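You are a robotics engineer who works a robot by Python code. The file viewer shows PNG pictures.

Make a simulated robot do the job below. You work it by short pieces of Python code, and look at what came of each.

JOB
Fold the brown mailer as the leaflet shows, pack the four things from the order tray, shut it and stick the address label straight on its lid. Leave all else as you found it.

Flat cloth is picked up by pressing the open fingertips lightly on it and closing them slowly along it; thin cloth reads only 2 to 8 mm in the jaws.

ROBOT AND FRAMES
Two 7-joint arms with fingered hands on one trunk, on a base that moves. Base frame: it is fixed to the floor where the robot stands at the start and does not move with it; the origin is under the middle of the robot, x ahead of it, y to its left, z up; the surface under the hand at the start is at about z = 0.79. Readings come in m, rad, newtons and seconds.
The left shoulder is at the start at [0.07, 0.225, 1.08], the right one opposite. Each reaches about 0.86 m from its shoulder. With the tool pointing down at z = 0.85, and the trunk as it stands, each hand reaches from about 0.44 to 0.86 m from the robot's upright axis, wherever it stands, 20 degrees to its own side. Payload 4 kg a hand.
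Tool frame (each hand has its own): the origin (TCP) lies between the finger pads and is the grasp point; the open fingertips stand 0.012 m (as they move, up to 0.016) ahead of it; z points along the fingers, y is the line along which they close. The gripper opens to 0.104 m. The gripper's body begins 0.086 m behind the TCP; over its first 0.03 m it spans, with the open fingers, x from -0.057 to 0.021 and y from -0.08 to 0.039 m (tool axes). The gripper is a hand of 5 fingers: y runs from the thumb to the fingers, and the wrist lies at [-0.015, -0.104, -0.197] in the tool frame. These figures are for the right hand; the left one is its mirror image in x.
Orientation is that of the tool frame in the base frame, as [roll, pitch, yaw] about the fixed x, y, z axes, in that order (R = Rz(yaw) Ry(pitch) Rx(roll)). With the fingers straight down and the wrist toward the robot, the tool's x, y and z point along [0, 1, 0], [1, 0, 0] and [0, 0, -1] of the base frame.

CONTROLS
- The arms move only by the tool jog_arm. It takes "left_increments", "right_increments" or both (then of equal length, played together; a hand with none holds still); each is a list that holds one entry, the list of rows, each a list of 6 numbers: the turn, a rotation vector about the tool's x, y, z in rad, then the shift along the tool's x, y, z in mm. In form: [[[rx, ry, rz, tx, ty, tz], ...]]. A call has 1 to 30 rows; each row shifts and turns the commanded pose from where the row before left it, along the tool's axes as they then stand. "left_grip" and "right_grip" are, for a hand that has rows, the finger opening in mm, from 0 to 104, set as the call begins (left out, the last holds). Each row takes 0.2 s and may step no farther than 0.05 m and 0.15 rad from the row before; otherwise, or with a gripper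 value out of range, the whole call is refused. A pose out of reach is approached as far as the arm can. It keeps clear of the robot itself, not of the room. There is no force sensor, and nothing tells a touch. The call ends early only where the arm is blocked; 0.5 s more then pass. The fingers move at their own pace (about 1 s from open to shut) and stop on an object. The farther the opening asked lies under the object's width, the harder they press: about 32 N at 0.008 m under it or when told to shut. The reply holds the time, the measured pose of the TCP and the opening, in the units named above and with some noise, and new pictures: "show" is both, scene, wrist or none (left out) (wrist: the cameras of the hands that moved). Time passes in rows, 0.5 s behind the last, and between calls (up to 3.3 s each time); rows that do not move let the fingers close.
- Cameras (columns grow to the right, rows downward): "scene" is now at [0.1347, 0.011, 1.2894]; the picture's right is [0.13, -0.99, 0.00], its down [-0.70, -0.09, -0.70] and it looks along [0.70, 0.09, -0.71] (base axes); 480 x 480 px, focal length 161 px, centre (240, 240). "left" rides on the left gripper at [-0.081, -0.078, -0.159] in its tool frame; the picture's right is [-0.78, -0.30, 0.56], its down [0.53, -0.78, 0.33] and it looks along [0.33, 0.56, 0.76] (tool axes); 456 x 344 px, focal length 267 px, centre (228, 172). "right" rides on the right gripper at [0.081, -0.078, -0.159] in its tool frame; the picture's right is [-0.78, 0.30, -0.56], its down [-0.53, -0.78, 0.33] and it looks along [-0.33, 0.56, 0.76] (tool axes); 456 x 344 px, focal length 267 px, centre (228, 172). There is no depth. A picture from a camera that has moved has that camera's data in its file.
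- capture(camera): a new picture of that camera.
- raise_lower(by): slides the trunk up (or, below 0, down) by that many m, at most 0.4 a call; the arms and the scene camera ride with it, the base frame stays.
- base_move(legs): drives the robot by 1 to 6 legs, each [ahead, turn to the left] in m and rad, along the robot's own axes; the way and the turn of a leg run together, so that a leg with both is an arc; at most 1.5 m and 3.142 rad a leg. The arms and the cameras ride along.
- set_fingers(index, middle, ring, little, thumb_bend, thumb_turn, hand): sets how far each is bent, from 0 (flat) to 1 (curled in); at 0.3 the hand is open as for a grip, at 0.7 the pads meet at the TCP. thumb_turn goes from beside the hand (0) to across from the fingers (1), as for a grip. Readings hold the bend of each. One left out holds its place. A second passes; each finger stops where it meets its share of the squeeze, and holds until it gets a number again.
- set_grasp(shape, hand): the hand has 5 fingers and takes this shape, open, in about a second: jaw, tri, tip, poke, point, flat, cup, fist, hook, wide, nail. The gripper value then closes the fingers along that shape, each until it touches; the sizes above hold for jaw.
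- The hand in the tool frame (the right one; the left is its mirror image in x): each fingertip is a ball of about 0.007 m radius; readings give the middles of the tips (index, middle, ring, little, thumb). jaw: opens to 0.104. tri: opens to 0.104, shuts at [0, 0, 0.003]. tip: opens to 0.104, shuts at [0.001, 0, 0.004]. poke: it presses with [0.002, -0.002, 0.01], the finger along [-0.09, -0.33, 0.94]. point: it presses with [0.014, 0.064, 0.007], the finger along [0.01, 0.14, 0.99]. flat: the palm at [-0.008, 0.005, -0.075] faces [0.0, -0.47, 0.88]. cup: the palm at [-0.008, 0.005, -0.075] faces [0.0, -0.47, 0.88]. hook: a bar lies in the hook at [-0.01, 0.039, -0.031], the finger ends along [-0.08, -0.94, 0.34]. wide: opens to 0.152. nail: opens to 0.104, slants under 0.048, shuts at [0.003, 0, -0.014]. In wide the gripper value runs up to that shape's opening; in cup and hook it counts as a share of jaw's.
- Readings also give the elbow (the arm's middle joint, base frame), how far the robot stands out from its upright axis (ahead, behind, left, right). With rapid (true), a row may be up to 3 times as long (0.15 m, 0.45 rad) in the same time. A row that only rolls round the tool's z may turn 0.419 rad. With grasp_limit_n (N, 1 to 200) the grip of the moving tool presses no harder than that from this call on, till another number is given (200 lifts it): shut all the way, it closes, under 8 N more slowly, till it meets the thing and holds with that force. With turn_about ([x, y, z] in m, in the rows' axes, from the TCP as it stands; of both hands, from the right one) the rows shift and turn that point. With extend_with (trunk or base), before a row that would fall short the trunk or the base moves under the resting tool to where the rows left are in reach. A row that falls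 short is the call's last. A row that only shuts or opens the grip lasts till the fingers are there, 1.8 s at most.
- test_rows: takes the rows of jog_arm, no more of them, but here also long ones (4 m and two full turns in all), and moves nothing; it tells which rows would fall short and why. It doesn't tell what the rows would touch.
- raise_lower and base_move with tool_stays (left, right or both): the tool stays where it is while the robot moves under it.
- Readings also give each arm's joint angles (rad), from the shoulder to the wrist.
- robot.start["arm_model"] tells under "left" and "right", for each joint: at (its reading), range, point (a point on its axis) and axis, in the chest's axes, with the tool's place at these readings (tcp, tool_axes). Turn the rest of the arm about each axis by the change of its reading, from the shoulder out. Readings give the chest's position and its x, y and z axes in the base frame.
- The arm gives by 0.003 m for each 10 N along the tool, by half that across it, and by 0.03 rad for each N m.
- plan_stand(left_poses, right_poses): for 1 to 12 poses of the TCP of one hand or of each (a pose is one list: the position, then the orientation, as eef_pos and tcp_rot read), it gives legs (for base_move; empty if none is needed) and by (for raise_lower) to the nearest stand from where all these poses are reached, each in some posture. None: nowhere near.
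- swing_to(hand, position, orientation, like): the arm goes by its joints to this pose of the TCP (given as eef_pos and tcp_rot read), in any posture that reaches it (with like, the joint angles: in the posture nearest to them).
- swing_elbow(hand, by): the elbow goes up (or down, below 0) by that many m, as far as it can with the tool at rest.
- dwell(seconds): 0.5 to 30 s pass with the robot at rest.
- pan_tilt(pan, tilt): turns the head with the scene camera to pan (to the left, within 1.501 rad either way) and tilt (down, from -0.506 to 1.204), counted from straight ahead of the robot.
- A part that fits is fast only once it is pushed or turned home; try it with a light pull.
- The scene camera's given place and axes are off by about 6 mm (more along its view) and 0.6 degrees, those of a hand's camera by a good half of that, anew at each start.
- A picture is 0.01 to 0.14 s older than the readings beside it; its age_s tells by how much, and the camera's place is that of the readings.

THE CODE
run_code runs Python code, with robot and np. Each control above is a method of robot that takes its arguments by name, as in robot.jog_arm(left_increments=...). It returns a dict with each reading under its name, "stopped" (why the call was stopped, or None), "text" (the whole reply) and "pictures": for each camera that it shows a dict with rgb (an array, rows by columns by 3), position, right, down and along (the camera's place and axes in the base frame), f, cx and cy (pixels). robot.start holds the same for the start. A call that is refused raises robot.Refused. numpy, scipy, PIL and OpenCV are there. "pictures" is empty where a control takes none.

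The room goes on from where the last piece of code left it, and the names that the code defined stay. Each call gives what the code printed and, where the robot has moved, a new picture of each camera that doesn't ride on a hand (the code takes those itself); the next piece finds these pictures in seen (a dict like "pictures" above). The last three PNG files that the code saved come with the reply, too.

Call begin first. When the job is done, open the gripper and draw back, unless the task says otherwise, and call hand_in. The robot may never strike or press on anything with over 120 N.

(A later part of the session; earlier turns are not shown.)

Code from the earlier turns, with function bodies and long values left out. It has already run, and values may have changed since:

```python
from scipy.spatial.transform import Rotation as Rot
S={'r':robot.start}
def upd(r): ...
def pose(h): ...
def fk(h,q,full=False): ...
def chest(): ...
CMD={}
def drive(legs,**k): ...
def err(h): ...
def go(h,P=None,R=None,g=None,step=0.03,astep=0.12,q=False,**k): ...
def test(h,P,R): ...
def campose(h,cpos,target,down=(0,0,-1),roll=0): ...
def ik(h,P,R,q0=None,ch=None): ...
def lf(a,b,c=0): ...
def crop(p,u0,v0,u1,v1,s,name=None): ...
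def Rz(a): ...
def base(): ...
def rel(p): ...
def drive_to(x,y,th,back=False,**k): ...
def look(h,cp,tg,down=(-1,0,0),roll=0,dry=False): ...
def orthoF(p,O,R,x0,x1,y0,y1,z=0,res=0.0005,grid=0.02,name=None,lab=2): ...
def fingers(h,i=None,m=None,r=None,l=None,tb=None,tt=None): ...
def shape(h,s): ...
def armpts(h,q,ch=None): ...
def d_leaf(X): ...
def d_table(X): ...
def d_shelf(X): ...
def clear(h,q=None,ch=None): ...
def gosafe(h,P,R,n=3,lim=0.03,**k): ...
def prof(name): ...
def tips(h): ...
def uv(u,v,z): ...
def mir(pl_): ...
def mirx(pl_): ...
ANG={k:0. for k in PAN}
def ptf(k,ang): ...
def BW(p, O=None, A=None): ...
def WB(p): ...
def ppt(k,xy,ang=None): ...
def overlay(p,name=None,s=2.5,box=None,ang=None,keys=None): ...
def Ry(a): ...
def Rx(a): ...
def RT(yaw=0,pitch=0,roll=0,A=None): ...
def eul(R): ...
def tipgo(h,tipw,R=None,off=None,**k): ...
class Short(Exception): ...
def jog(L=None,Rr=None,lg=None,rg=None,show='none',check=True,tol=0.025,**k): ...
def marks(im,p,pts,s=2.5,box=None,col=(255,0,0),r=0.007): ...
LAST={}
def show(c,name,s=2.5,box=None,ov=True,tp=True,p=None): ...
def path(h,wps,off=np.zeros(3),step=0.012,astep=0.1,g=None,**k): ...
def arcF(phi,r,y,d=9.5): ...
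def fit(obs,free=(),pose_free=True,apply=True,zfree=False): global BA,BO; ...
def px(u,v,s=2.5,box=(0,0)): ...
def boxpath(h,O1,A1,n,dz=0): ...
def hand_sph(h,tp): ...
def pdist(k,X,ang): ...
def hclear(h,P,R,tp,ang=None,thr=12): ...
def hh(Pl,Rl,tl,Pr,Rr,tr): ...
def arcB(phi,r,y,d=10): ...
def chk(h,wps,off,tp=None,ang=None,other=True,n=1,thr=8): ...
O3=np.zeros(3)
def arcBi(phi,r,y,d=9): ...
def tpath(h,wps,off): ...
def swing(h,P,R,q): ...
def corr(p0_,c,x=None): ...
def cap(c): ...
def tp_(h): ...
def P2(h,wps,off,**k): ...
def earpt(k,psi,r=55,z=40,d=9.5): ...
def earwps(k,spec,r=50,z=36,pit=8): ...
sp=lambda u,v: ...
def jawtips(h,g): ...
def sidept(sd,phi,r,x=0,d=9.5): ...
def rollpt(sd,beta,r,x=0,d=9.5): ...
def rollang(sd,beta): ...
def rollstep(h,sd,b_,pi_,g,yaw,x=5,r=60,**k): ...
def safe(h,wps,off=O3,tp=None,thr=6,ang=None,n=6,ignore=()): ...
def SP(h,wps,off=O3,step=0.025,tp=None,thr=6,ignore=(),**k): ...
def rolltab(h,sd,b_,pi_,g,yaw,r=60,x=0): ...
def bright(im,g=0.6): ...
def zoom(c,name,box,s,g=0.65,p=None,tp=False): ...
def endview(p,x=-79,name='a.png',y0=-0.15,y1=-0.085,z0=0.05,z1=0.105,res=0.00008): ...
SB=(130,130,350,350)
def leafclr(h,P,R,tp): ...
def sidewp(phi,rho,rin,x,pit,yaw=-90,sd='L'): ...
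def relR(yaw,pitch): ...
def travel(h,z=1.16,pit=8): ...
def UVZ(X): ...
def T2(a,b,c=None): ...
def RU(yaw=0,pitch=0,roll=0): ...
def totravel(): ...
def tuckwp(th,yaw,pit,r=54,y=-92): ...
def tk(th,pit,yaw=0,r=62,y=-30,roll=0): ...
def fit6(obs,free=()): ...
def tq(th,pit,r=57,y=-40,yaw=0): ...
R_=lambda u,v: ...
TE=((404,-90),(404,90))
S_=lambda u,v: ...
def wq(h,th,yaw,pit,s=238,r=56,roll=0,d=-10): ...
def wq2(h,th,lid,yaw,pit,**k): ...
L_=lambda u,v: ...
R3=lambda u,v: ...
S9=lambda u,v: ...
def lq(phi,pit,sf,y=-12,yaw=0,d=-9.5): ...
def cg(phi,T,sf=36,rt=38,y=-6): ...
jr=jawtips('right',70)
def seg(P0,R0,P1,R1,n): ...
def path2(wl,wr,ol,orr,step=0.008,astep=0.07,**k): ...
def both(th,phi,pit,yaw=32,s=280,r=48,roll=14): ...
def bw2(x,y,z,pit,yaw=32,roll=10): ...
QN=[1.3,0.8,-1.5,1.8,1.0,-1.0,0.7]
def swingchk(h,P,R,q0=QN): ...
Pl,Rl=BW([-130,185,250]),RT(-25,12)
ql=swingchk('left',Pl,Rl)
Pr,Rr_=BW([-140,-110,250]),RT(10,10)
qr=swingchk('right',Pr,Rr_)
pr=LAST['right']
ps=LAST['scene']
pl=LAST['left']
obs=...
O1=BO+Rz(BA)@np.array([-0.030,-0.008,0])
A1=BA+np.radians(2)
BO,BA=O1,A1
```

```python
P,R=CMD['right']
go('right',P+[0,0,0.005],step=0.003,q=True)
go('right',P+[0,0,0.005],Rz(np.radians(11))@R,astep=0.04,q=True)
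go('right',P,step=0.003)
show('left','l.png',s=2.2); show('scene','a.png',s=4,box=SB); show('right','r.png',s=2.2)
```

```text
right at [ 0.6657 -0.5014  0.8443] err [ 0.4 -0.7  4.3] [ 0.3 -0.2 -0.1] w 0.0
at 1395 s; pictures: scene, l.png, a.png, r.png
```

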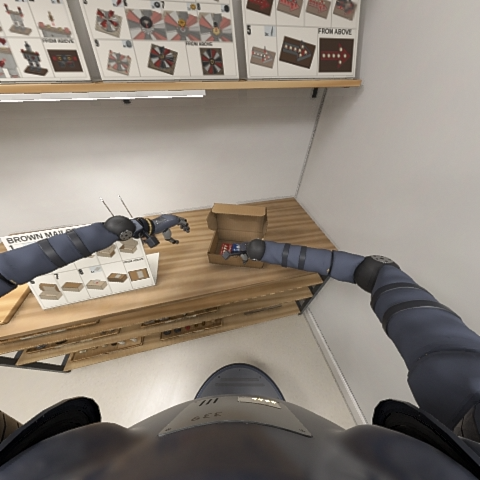

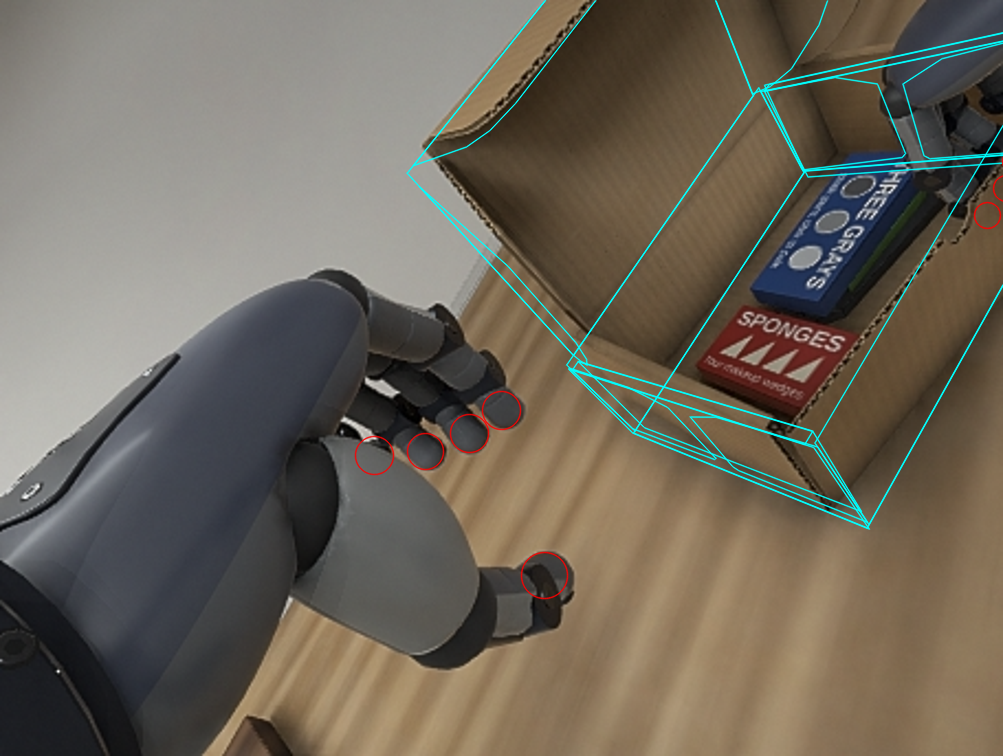

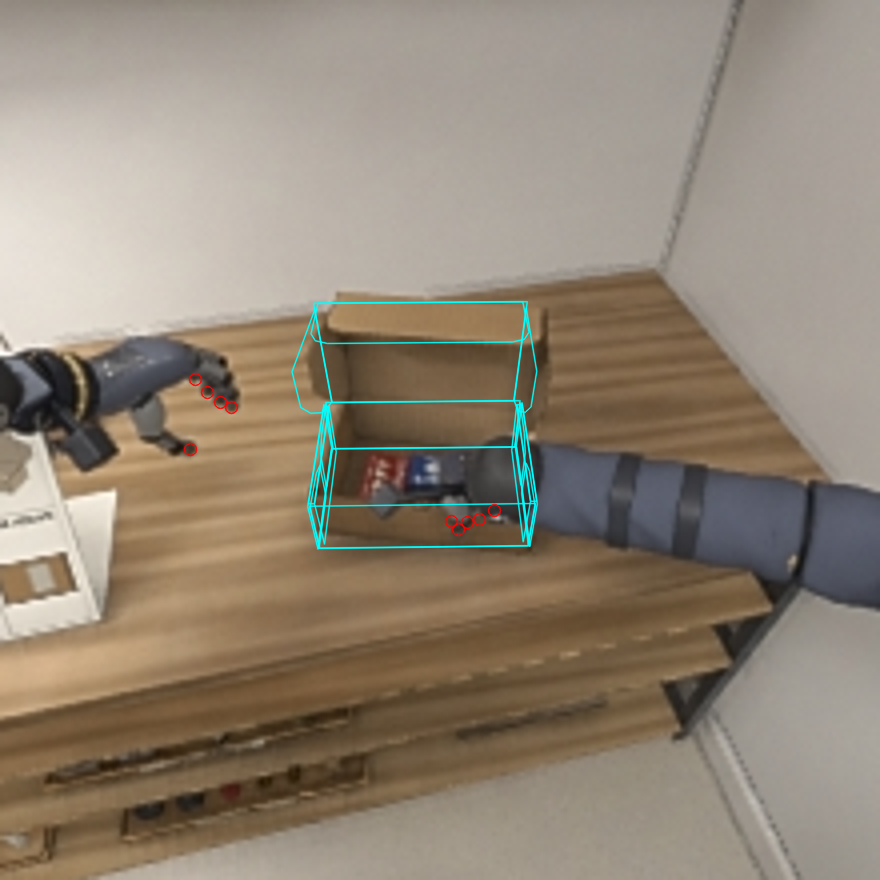

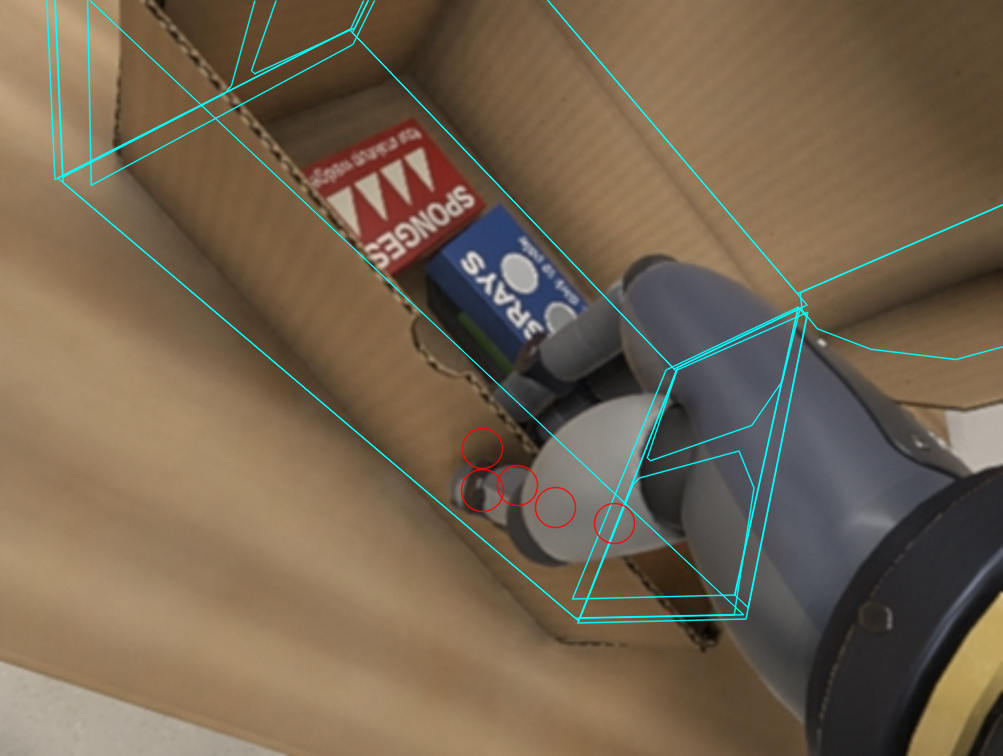

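```python
pr=LAST['right']; ps=LAST['scene']; pl=LAST['left']
obs=[(pl,'base',(-84,129,-2),R_(828,507)),(pl,'L',(-83,211,-1.5),R_(771,435)),(pl,'L',(83,211,-1.5),R_(571,340)),(pl,'lid',(326,118),R_(423,146)),(pl,'base',(81,-120),R_(841,152)),(pl,'T',TE,R_(545,55)),
(pr,'base',(-84,-129,-2),R_(562,641)),(pr,'base',(-84,129,-2),R_(117,153)),(pr,'F',(-165.5,-127),R_(707,648)),(pr,'base',(81,120),R_(402,75)),
(ps,'F',(-165.5,127),S_(314,495)),(ps,'base',(-84,-128,-2),S_(530,553)),(ps,'lid',(326,116),S_(337,293)),(ps,'lid',(326,-116),S_(545,309))]
fit(obs,free=('lid','T'))
print(BO,np.degrees(BA))
P,R=CMD['right']; print(WB(P),np.degrees(Rot.from_matrix(R@RT(0,0).T).as_rotvec()))
go('right',P+[0,0,0.002],RT(4,0),astep=0.05,q=True); go('right',P,step=0.003)
show('left','l.png',s=2.2); show('scene','a.png',s=4,box=SB)
```

```text
shift [ 4.9 -9.6 -8.3 -0. ] {'lid': np.float64(9.3), 'T': np.float64(80.2)} res [-1.1  3.6 -3.9 -0.1 -2.  -1.5 -0.6 -0.5 -4.3  2.2  0.  -2.   5.5 -5.  -0.8 10.7  1.7  5.7 -4.5 -0.9 -1.3 -0.6  1.1 -0.4  0.8 -0.2  0.8]
[ 0.7497 -0.4587  0.793 ] -0.1944568948761274
[-84.2733 -42.2996  47.    ] [-0.     -0.     19.2547]
right at [ 0.6655 -0.5032  0.8437] err [ 0.2 -2.5  3.7] [-0.2 -0.1  0.6] w 0.0
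at 1397 s; pictures: scene, l.png, a.png
```

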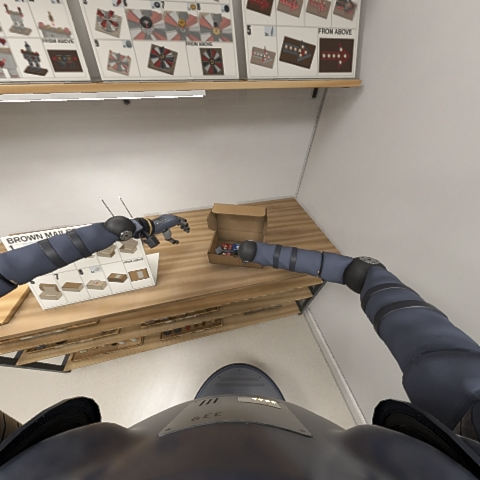

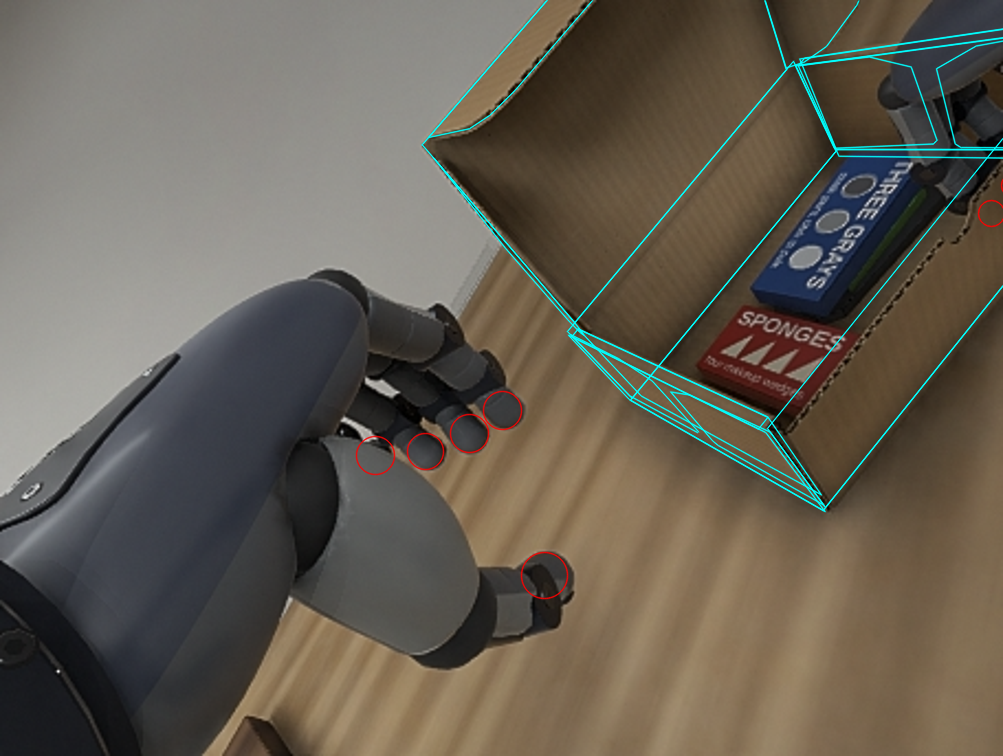

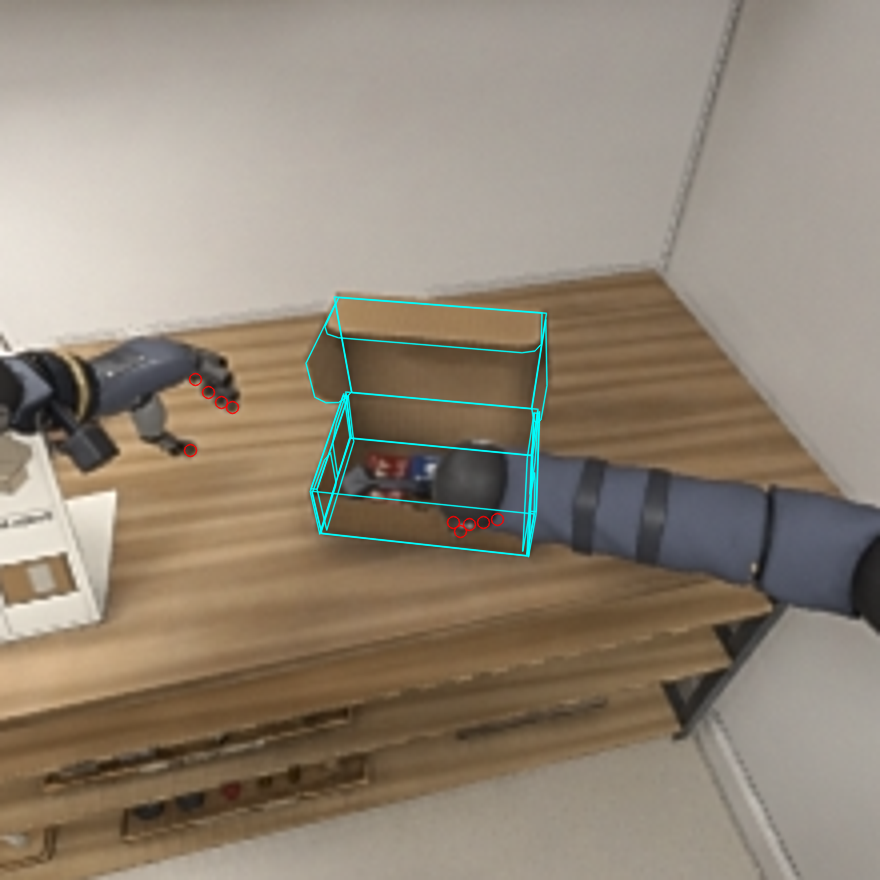

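```python
jl=jawtips('left',70); offl=jl[0]
KW=dict(s=250,r=50,roll=-8)
wL=[wq2('left',50,9,24,22,s=250,r=62,roll=-8),wq2('left',72,9,26,27,**KW),wq2('left',88,8,28,31,**KW),wq2('left',102,8,30,34,**KW),wq2('left',114,7,32,36,**KW),wq2('left',124,6,33,38,**KW),wq2('left',133,5,34,39,**KW),wq2('left',141,4,35,40,**KW)]
chk('left',wL,offl,tp=jl,thr=10); print(tpath('left',wL,offl))
q=None
for w_ in wL:
    P=w_[0]-w_[1]@offl; q,a,b=ik('left',P,w_[1],q); print(q.round(2),clear('left',q)['leaf'],hh(P,w_[1],jl,*pose('right'),tp_('right')))
```

```text
0 [ 37. 166. 163.] {'WL': (0, 'idx')}   
1 [ 33. 143. 163.] {'WL': (0, 'idx')}   
2 [ 30. 130. 163.] {'WL': (0, 'idx')}   
3 [ 28. 117. 163.] {'WL': (0, 'idx')}   
4 [ 31. 107. 164.] {'WL': (0, 'idx')}   
5 [ 35.  98. 165.] {'WL': (0, 'idx')}   
6 [ 40.  91. 166.] {'WL': (0, 'idx')}   
7 [ 46.  85. 167.] {'WL': (0, 'mid')}   
every row is in reach
[ 1.13  0.8  -1.35  1.35  1.52 -0.38 -0.1 ] (0.061, 'fore') (107, 'cam', 'cam')
[ 1.07  0.8  -1.34  1.38  1.51 -0.27 -0.12] (0.071, 'fore') (87, 'cam', 'cam')
[ 1.    0.79 -1.28  1.39  1.61 -0.21 -0.28] (0.074, 'fore') (78, 'cam', 'cam')
[ 0.91  0.75 -1.15  1.38  1.74 -0.22 -0.5 ] (0.075, 'fore') (71, 'cam', 'cam')
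[ 0.84  0.7  -1.03  1.35  1.83 -0.27 -0.68] (0.075, 'fore') (67, 'cam', 'cam')
[ 0.79  0.65 -0.96  1.32  1.88 -0.3  -0.8 ] (0.076, 'fore') (61, 'cam', 'cam')
[ 0.78  0.61 -0.91  1.28  1.91 -0.33 -0.87] (0.077, 'fore') (58, 'cam', 'cam')
[ 0.77  0.57 -0.86  1.24  1.95 -0.37 -0.95] (0.077, 'fore') (56, 'cam', 'cam')
at 1397 s; pictures: scene
```

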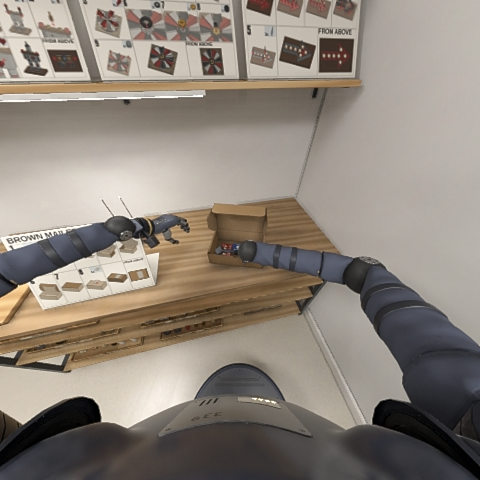

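```python
SP('left',[(BW([0,185,185]),RT(-25,20,-5)),wL[0][:2]],offl,g=70,tp=jl)
print(clear('left')['leaf'])
P2('left',wL[1:-1],offl,step=0.006,astep=0.06)
ANG['WL']=133; ANG['lid']=5
print(WB(tips('left')).round(1),clear('left')['leaf'],S['r']['left_joint angles'])
show('left','l.png',s=2.2); show('scene','a.png',s=4,box=SB); show('right','r.png',s=2.2)
```

```text
(0.061, 'fore')
[[ 39.5  92.8 164.8]
 [ 49.  107.9 164.3]
 [ 56.6 123.1 164.1]
 [ 60.3 139.1 173.3]
 [-15.3 129.1 112.7]] (0.075, 'fore') [0.785, 0.627, -0.93, 1.292, 1.95, -0.316, -0.892]
at 1402 s; pictures: scene, l.png, a.png, r.png
```

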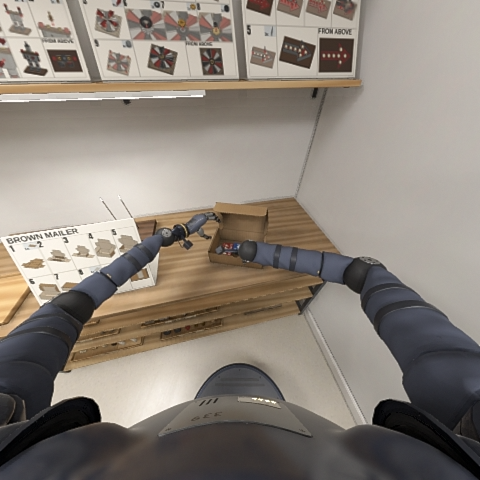

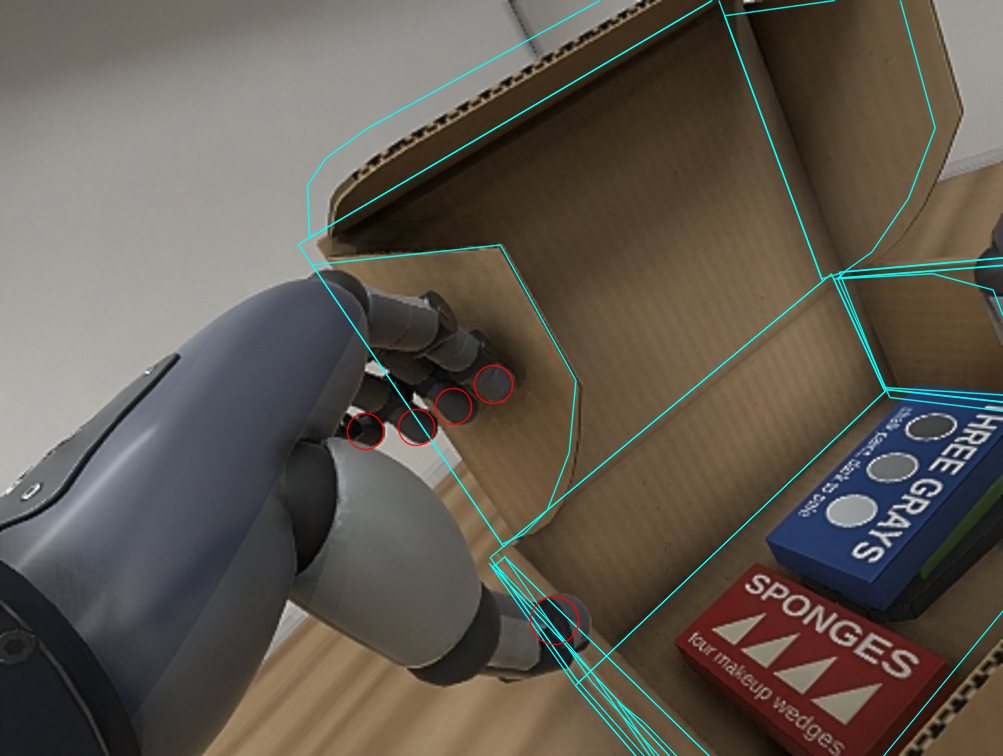

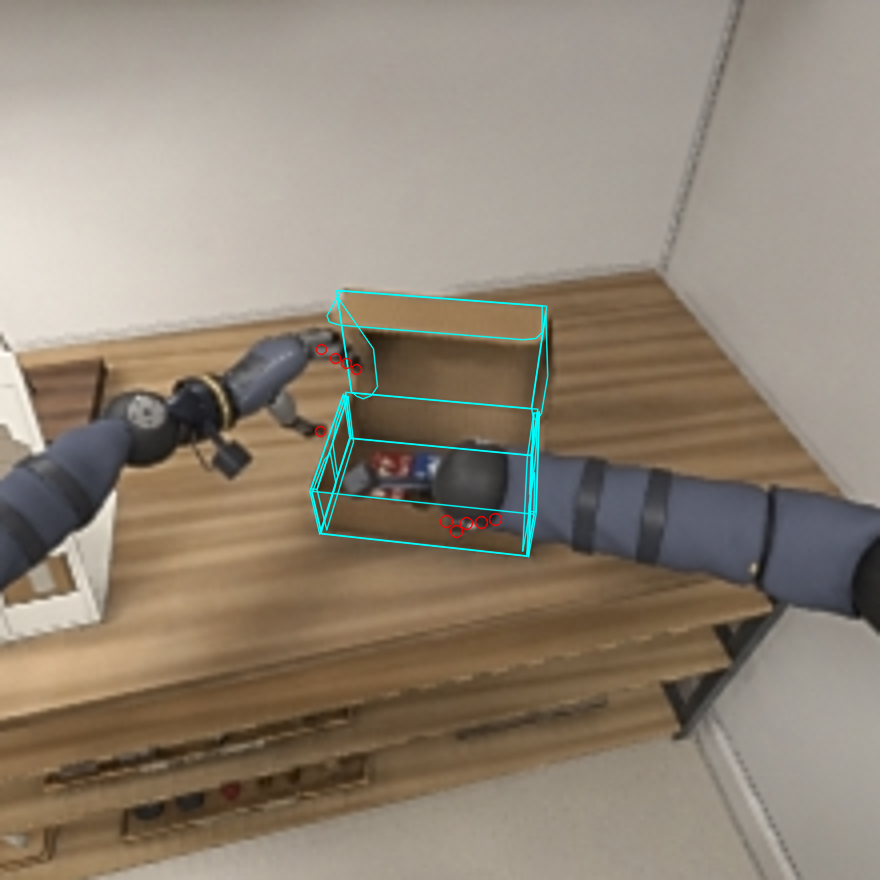

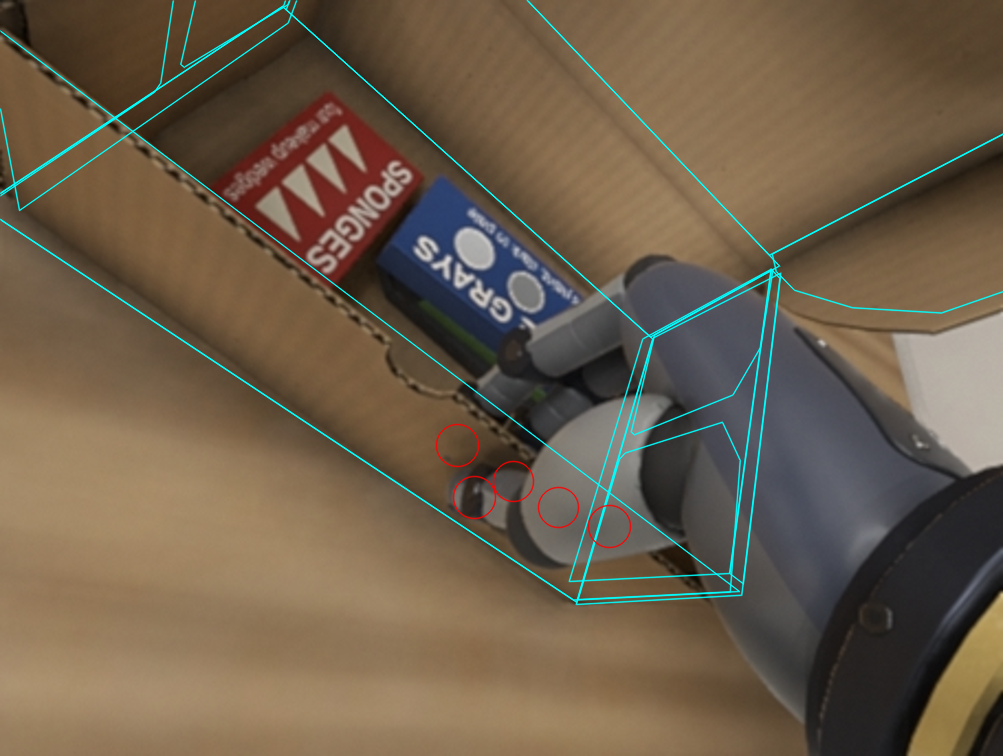

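```python
P2('left',[wL[-1],wq2('left',147,3,35,40,**KW)],offl,step=0.004)
show('left','l0.png',s=2.2)
P2('left',[wq2('left',130,5,34,39,**KW),wq2('left',112,7,32,36,**KW),wq2('left',92,8,28,31,**KW),wq2('left',72,9,26,27,s=250,r=58,roll=-8)],offl,step=0.01)
ANG['WL']=92; ANG['lid']=7
SP('left',[(BW([-10,175,180]),RT(-24,20,-4))],offl)
print(clear('left')['leaf'])
show('left','l.png',s=2.2); show('scene','a.png',s=4,box=SB)
```

```text
(0.087, 'hand')
at 1407 s; pictures: scene, l0.png, l.png, a.png
```

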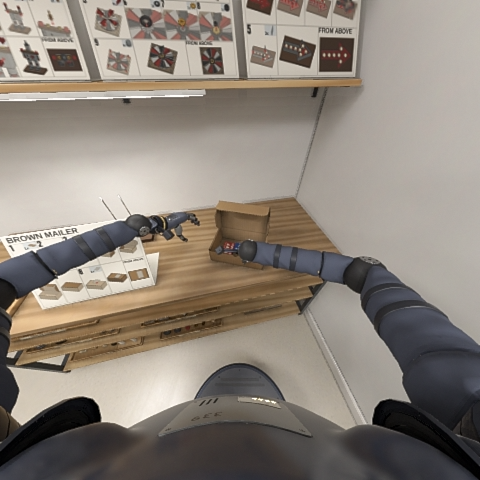

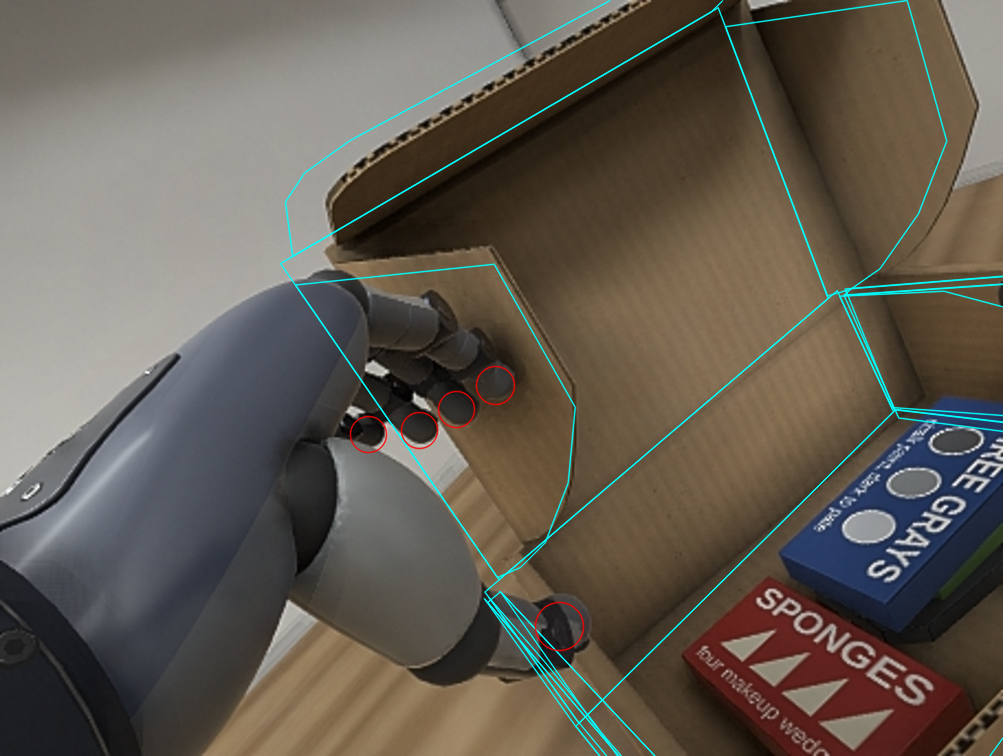

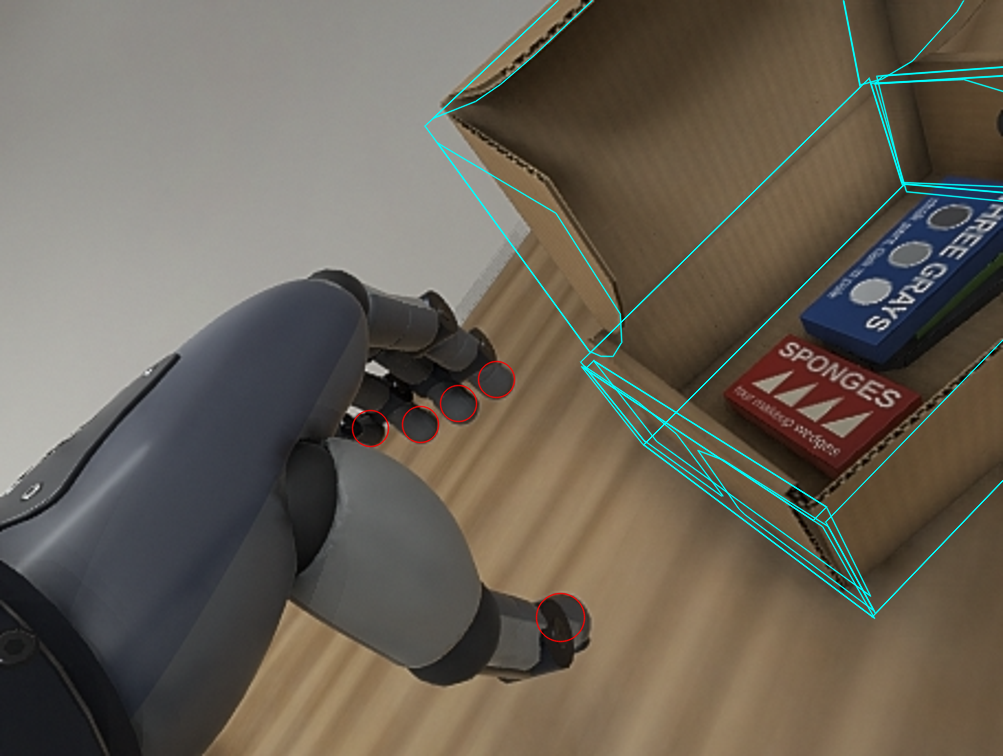

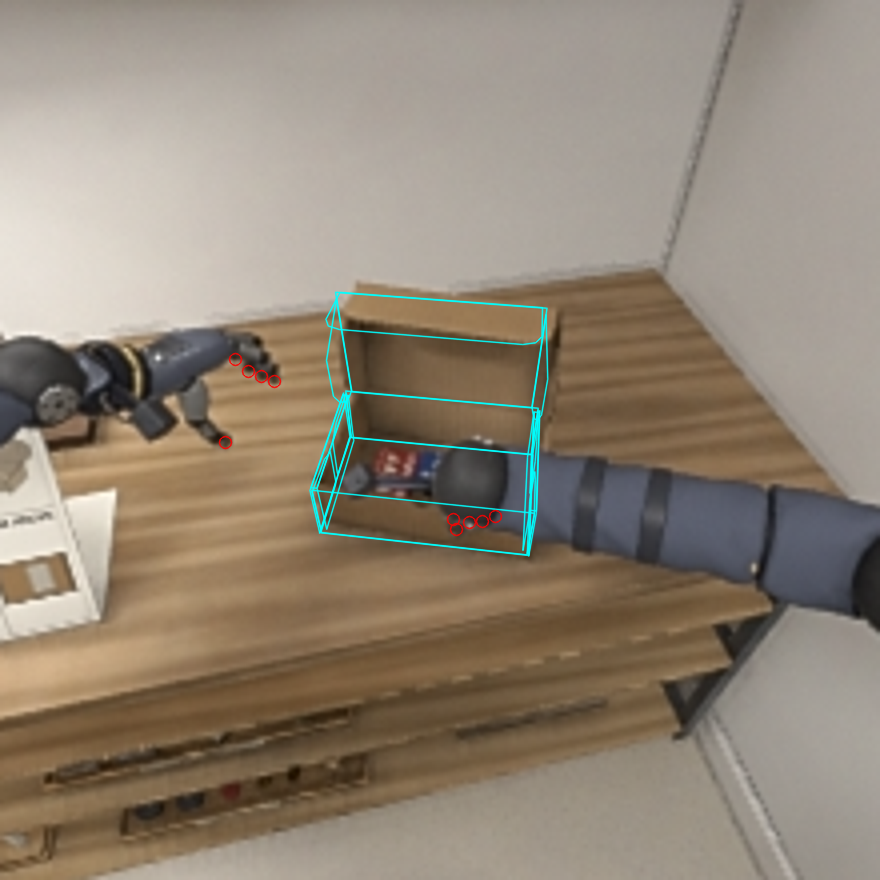

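```python
ps=LAST['scene']; pl=LAST['left']
obs=[(pl,'base',(-84,129,-2),R_(845,590)),(pl,'L',(-83,211,-1.5),R_(788,503)),(pl,'L',(83,211,-1.5),R_(589,343)),(pl,'lid',(326,118),R_(440,105)),(pl,'base',(81,-120),R_(931,172)),(pl,'WL',(291,192),R_(548,181)),(pl,'WL',(234,192),R_(616,291)),(pl,'T',TE,R_(560,25)),
(ps,'F',(-165.5,127),S_(318,486)),(ps,'base',(-84,-128,-2),S_(530,557)),(ps,'lid',(326,116),S_(358,283)),(ps,'lid',(326,-116),S_(561,311))]
fit(obs,free=('lid','T','WL'))
print(BO,np.degrees(BA))
show('left','l.png',s=2.2,p=pl); zoom('scene','a.png',(195,190,285,280),9,p=ps)
```

```text
shift [ 2.8 -9.5 -5.5  0. ] {'lid': np.float64(5.5), 'T': np.float64(83.5), 'WL': np.float64(91.4)} res [ 0.8  2.4 -0.  -0.7 -0.6 -1.8  0.1 -2.8 -1.5  1.8  0.8  2.1 -1.1 -2.6 -0.  -0.6 -1.6 -0.4  1.7 -0.6  0.2 -0.2 -0. ]
[ 0.7525 -0.4683  0.793 ] -5.7086218227160686
at 1407 s; pictures: l.png, a.png
```

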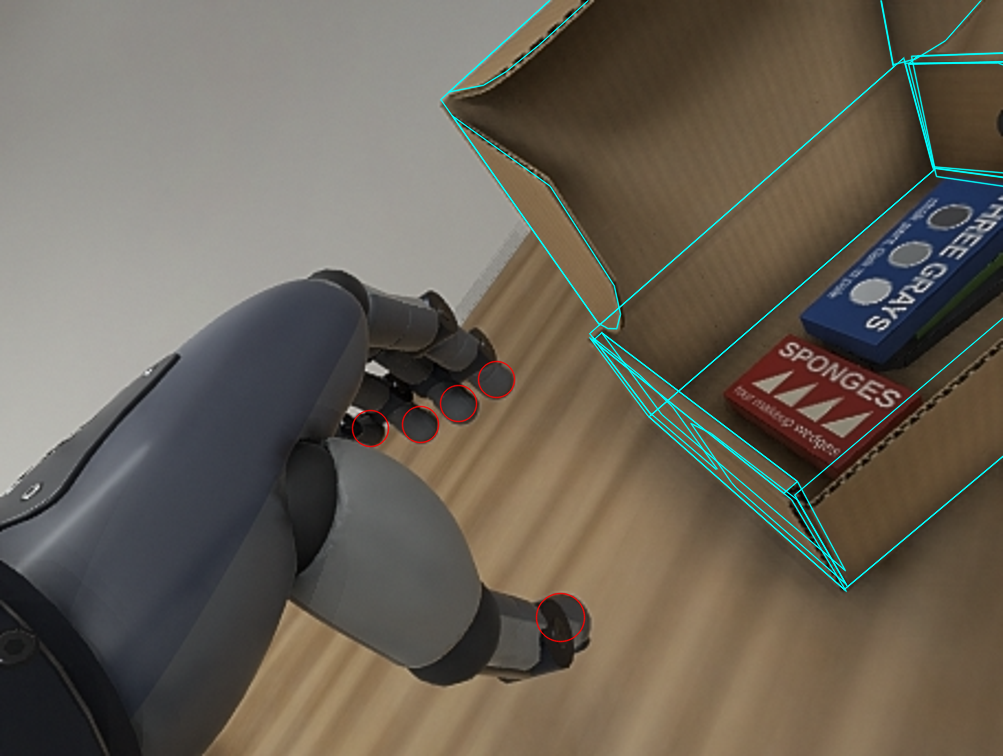

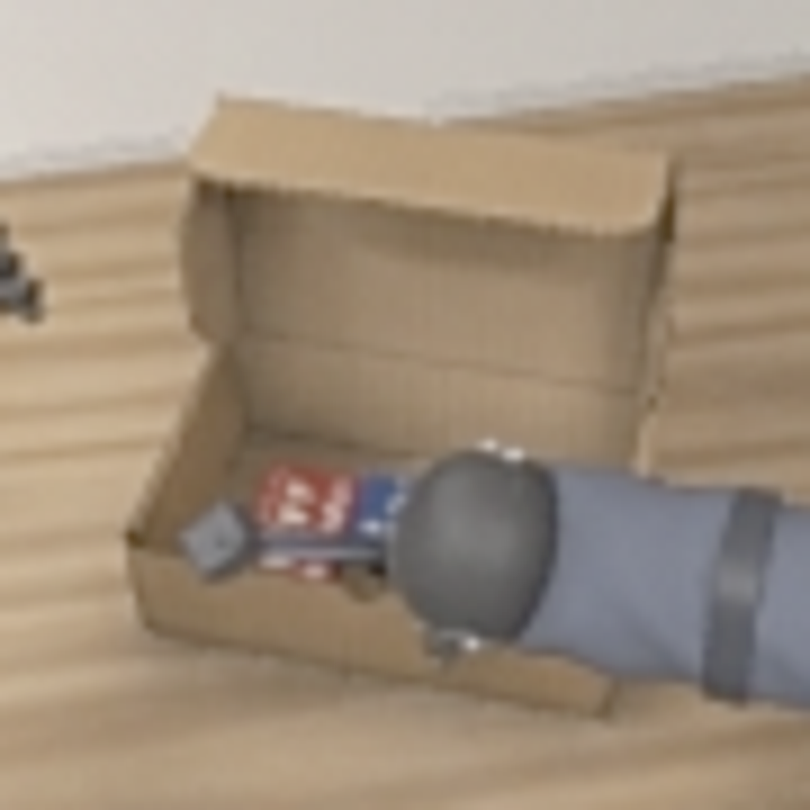

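```python
go('right',CMD['right'][0]+[0,0,0.005],step=0.003,q=True)
go('right',g=45,q=True); upd(robot.dwell(seconds=0.5))
P0=WB(CMD['right'][0])
P2('right',[(BW([P0[0],P0[1],120]),None)],O3,step=0.015)
SP('right',[(BW([-110,-120,170]),RT(15,5)),(BW([-30,-230,190]),RT(35,15))])
print(clear('right')['rwall'])
wl=[(BW([-80,150,170]),RT(-15,8)),(BW([-90,60,135]),RT(0,0)),(BW([-86,35,115]),RT(0,0))]
chk('left',wl,O3,tp=jawtips('left',45))
SP('left',wl,g=45)
show('left','l0.png',s=2.2)
P2('left',[(BW([-86,35,52]),RT(0,0))],O3,step=0.012)
go('left',g=0,grasp_limit_n=30); upd(robot.dwell(seconds=0.6))
A1=BA+np.radians(13); O1=BO+np.array([-0.005,0.02,0])
P2('left',boxpath('left',O1,A1,6),O3,step=0.006); BO,BA=O1,A1
go('left',CMD['left'][0]-[0,0,0.006],step=0.003)
SP('right',[(BW([-60,-215,190]),RT(32,18))],g=70)
show('right','r.png',s=2.2); show('scene','a.png',s=4,box=SB)
```

```text
(0.073, 'upper')
0 [-80. 150. 170.] {}   
1 [-90.  60. 135.] {}   
2 [-86.  35. 115.] {}   
left at [ 0.67   -0.4254  0.8441] err [-0.4 -0.5 -0.9] [ 0.3 -0.1 -0.2] w 0.0
max u 0.672, v from -0.848 to -0.537
left at [ 0.6572 -0.4256  0.8434] err [-0.5 -1.1  4.4] [ 0.1 -0.5 -0.2] w 0.0
at 1425 s; pictures: scene, l0.png, r.png, a.png
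```

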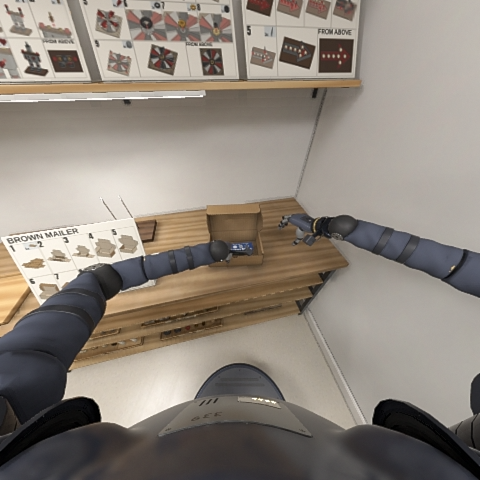

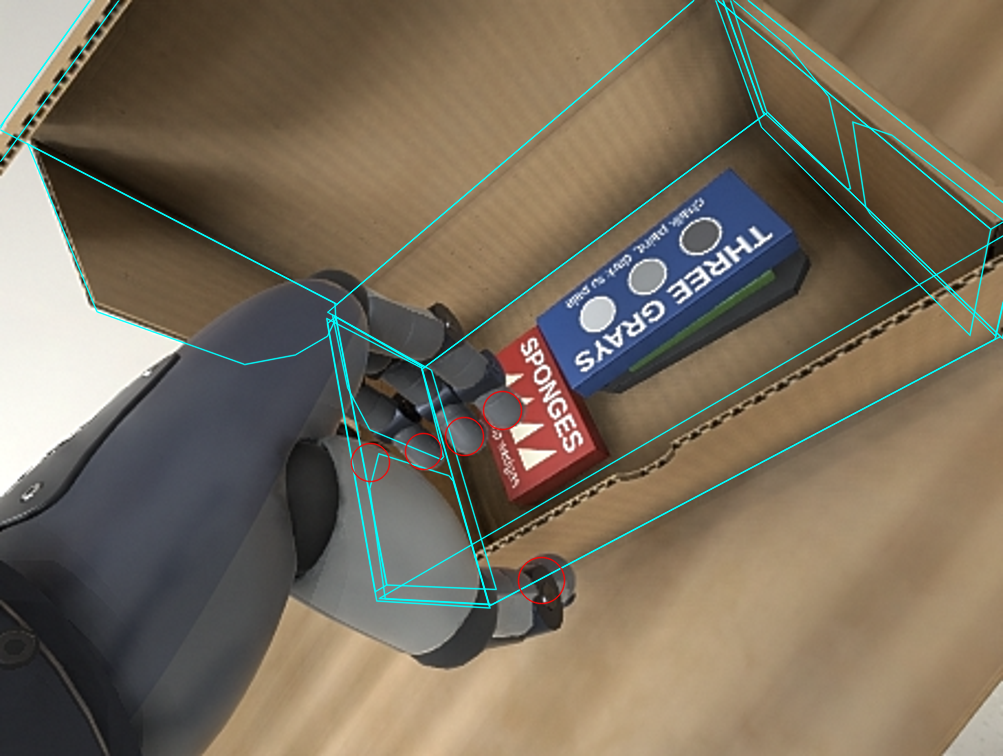

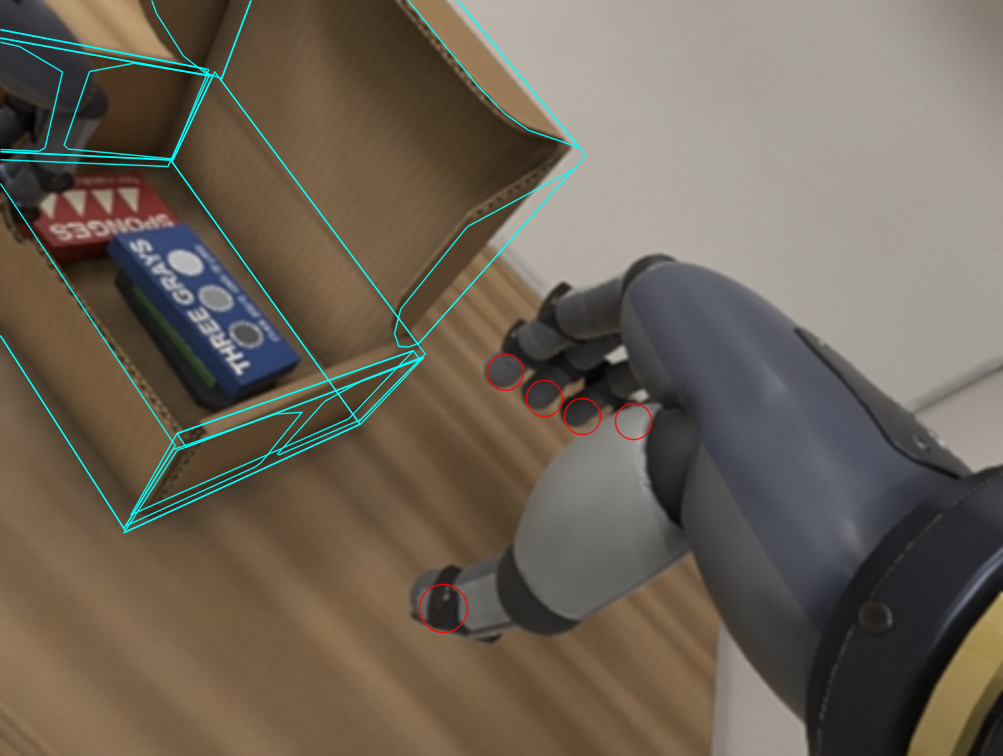

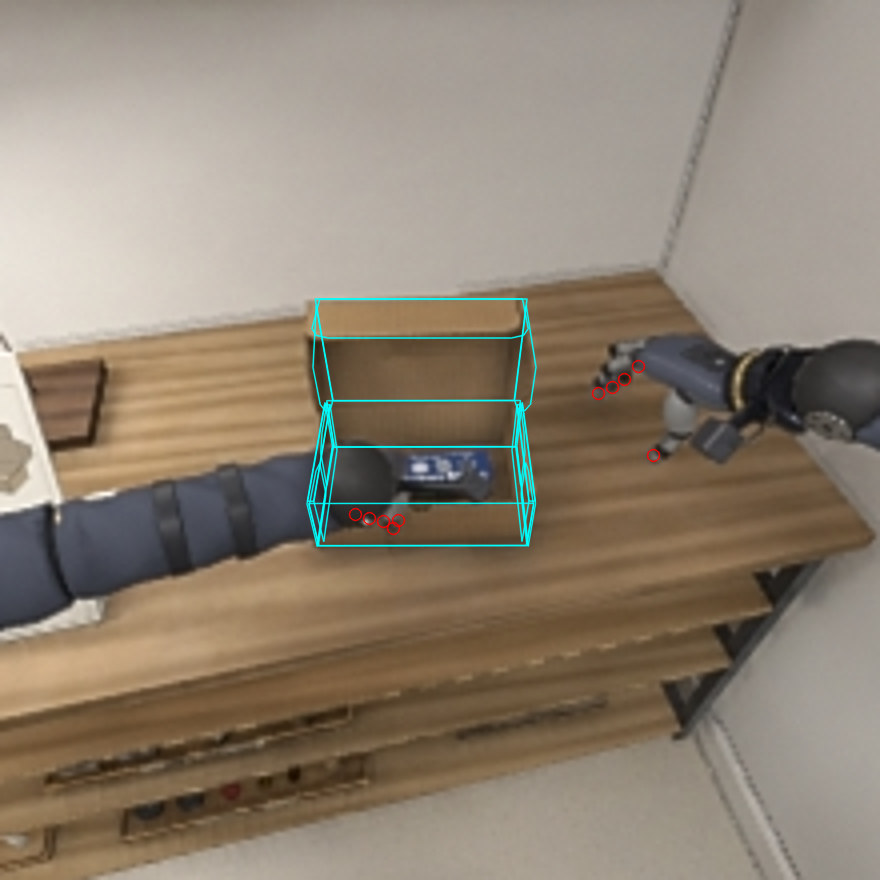

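```python
pr=LAST['right']; ps=LAST['scene']
obs=[(pr,'base',(-84,-129,-2),R_(130,515)),(pr,'lid',(326,-118),R_(573,150)),(pr,'R',(-83,-211,-1.5),R_(187,445)),(pr,'WR',(291,-192),R_(469,216)),(pr,'R',(83,-211,-1.5),R_(413,349)),
(ps,'base',(-84,128,-2),S_(318,548)),(ps,'base',(-84,-128,-2),S_(528,541)),(ps,'lid',(326,116),S_(310,303)),(ps,'lid',(326,-116),S_(522,298))]
fit(obs,free=('lid','WR'))
print(BO,np.degrees(BA))
jr=jawtips('right',70); off=jr[0]
KW=dict(s=250,r=50,roll=8)
wR=[wq2('right',55,7,32,20,s=250,r=62,roll=8),wq2('right',78,7,36,25,**KW),wq2('right',92,7,40,29,**KW),wq2('right',104,6,42,32,**KW),wq2('right',114,6,44,34,**KW),wq2('right',124,5,45,36,**KW),wq2('right',133,4,46,38,**KW),wq2('right',141,3,47,39,**KW)]
chk('right',wR,off,tp=jr,thr=10); print(tpath('right',wR,off))
q=None
for w_ in wR:
    P=w_[0]-w_[1]@off; q,a,b=ik('right',P,w_[1],q); print(q.round(2),clear('right',q)['rwall'],hh(*pose('left'),tp_('left'),P,w_[1],jr))
```

```text
shift [1.2 6.6 1.6 0. ] {'lid': np.float64(5.7), 'WR': np.float64(83.3)} res [-0.6  4.2  2.4 -3.4 -0.5 -2.3 -1.   0.9  4.  -1.1 -1.2  0.1 -1.1  0.6 -0.4 -0.9 -1.3 -0.4]
[ 0.7487 -0.4416  0.793 ] 8.879248866366956
0 [  36. -162.  165.] {'WR': (0, 'idx')}   
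1 [  34. -138.  164.] {'WR': (0, 'idx')}   
2 [  30. -126.  164.] {'WR': (0, 'idx')}   
3 [  31. -116.  165.] {'WR': (0, 'idx')}   
4 [  32. -107.  165.] {'WR': (0, 'idx')}   
5 [ 36. -98. 166.] {'WR': (0, 'idx')}   
6 [ 42. -91. 167.] {'WR': (0, 'mid')}   
7 [ 47. -85. 168.] {'lid': (7, 'lit'), 'WR': (-4, 'ring')}   
every row is in reach
[ 1.18  0.78 -1.42  1.41  1.43 -0.4   0.04] (0.121, 'upper') (113, 'cam', 'cam')
[ 1.12  0.76 -1.38  1.4   1.54 -0.32 -0.15] (0.127, 'upper') (99, 'cam', 'cam')
[ 1.    0.72 -1.22  1.37  1.74 -0.34 -0.47] (0.136, 'upper') (98, 'cam', 'cam')
[ 0.93  0.69 -1.13  1.34  1.83 -0.36 -0.64] (0.146, 'upper') (93, 'cam', 'cam')
[ 0.88  0.64 -1.04  1.3   1.9  -0.4  -0.78] (0.157, 'upper') (91, 'cam', 'cam')
[ 0.85  0.6  -0.98  1.26  1.94 -0.42 -0.88] (0.168, 'upper') (86, 'cam', 'cam')
[ 0.82  0.55 -0.92  1.22  1.99 -0.45 -0.98] (0.18, 'upper') (83, 'cam', 'cam')
[ 0.82  0.51 -0.88  1.17  2.02 -0.48 -1.05] (0.19, 'upper') (82, 'cam', 'cam')
at 1425 s; pictures: scene
```

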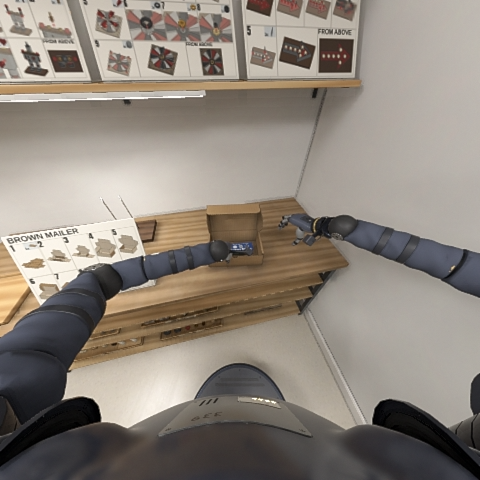

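```python
wR=[wq2('right',55,7,30,18,s=250,r=62,roll=8),wq2('right',78,7,32,22,**KW),wq2('right',92,7,34,25,**KW),wq2('right',104,6,36,28,**KW),wq2('right',114,6,37,30,**KW),wq2('right',124,5,38,32,**KW),wq2('right',133,4,38,34,**KW),wq2('right',141,3,38,35,**KW)]
chk('right',wR[3:],off,tp=jr,thr=10)
q=None
for w_ in wR:
    P=w_[0]-w_[1]@off; q,a,b=ik('right',P,w_[1],q); print(q[5].round(2),hh(*pose('left'),tp_('left'),P,w_[1],jr),end='; ')
SP('right',[(BW([0,-185,185]),RT(30,18,5)),wR[0][:2]],off,tp=jr)
P2('right',wR[1:],off,step=0.006,astep=0.06)
ANG['WR']=138; ANG['lid']=3
print(WB(tips('right')).round(1),S['r']['right_joint angles'])
show('left','l.png',s=2.2); show('scene','a.png',s=4,box=SB); show('right','r.png',s=2.2)
```

```text
0 [  31. -116.  165.] {'WR': (0, 'idx')}   
1 [  32. -107.  165.] {'WR': (0, 'idx')}   
2 [ 36. -98. 166.] {'WR': (0, 'idx')}   
3 [ 42. -91. 167.] {'WR': (0, 'idx')}   
4 [ 47. -85. 168.] {'WR': (-1, 'mid')}   
-0.43 (110, 'cam', 'cam'); -0.35 (90, 'cam', 'cam'); -0.28 (82, 'cam', 'cam'); -0.21 (76, 'cam', 'cam'); -0.16 (70, 'cam', 'cam'); -0.14 (64, 'cam', 'cam'); -0.11 (57, 'cam', 'cam'); -0.11 (52, 'cam', 'cam'); [[  46.5  -84.6  168. ]
 [  58.5  -98.   164.3]
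 [  67.4 -111.8  165.4]
 [  72.  -127.5  175.3]
 [  -7.4 -127.2  119.2]] [1.061, 0.648, -1.375, 1.333, 1.693, -0.126, -0.356]
at 1429 s; pictures: scene, l.png, a.png, r.png
```

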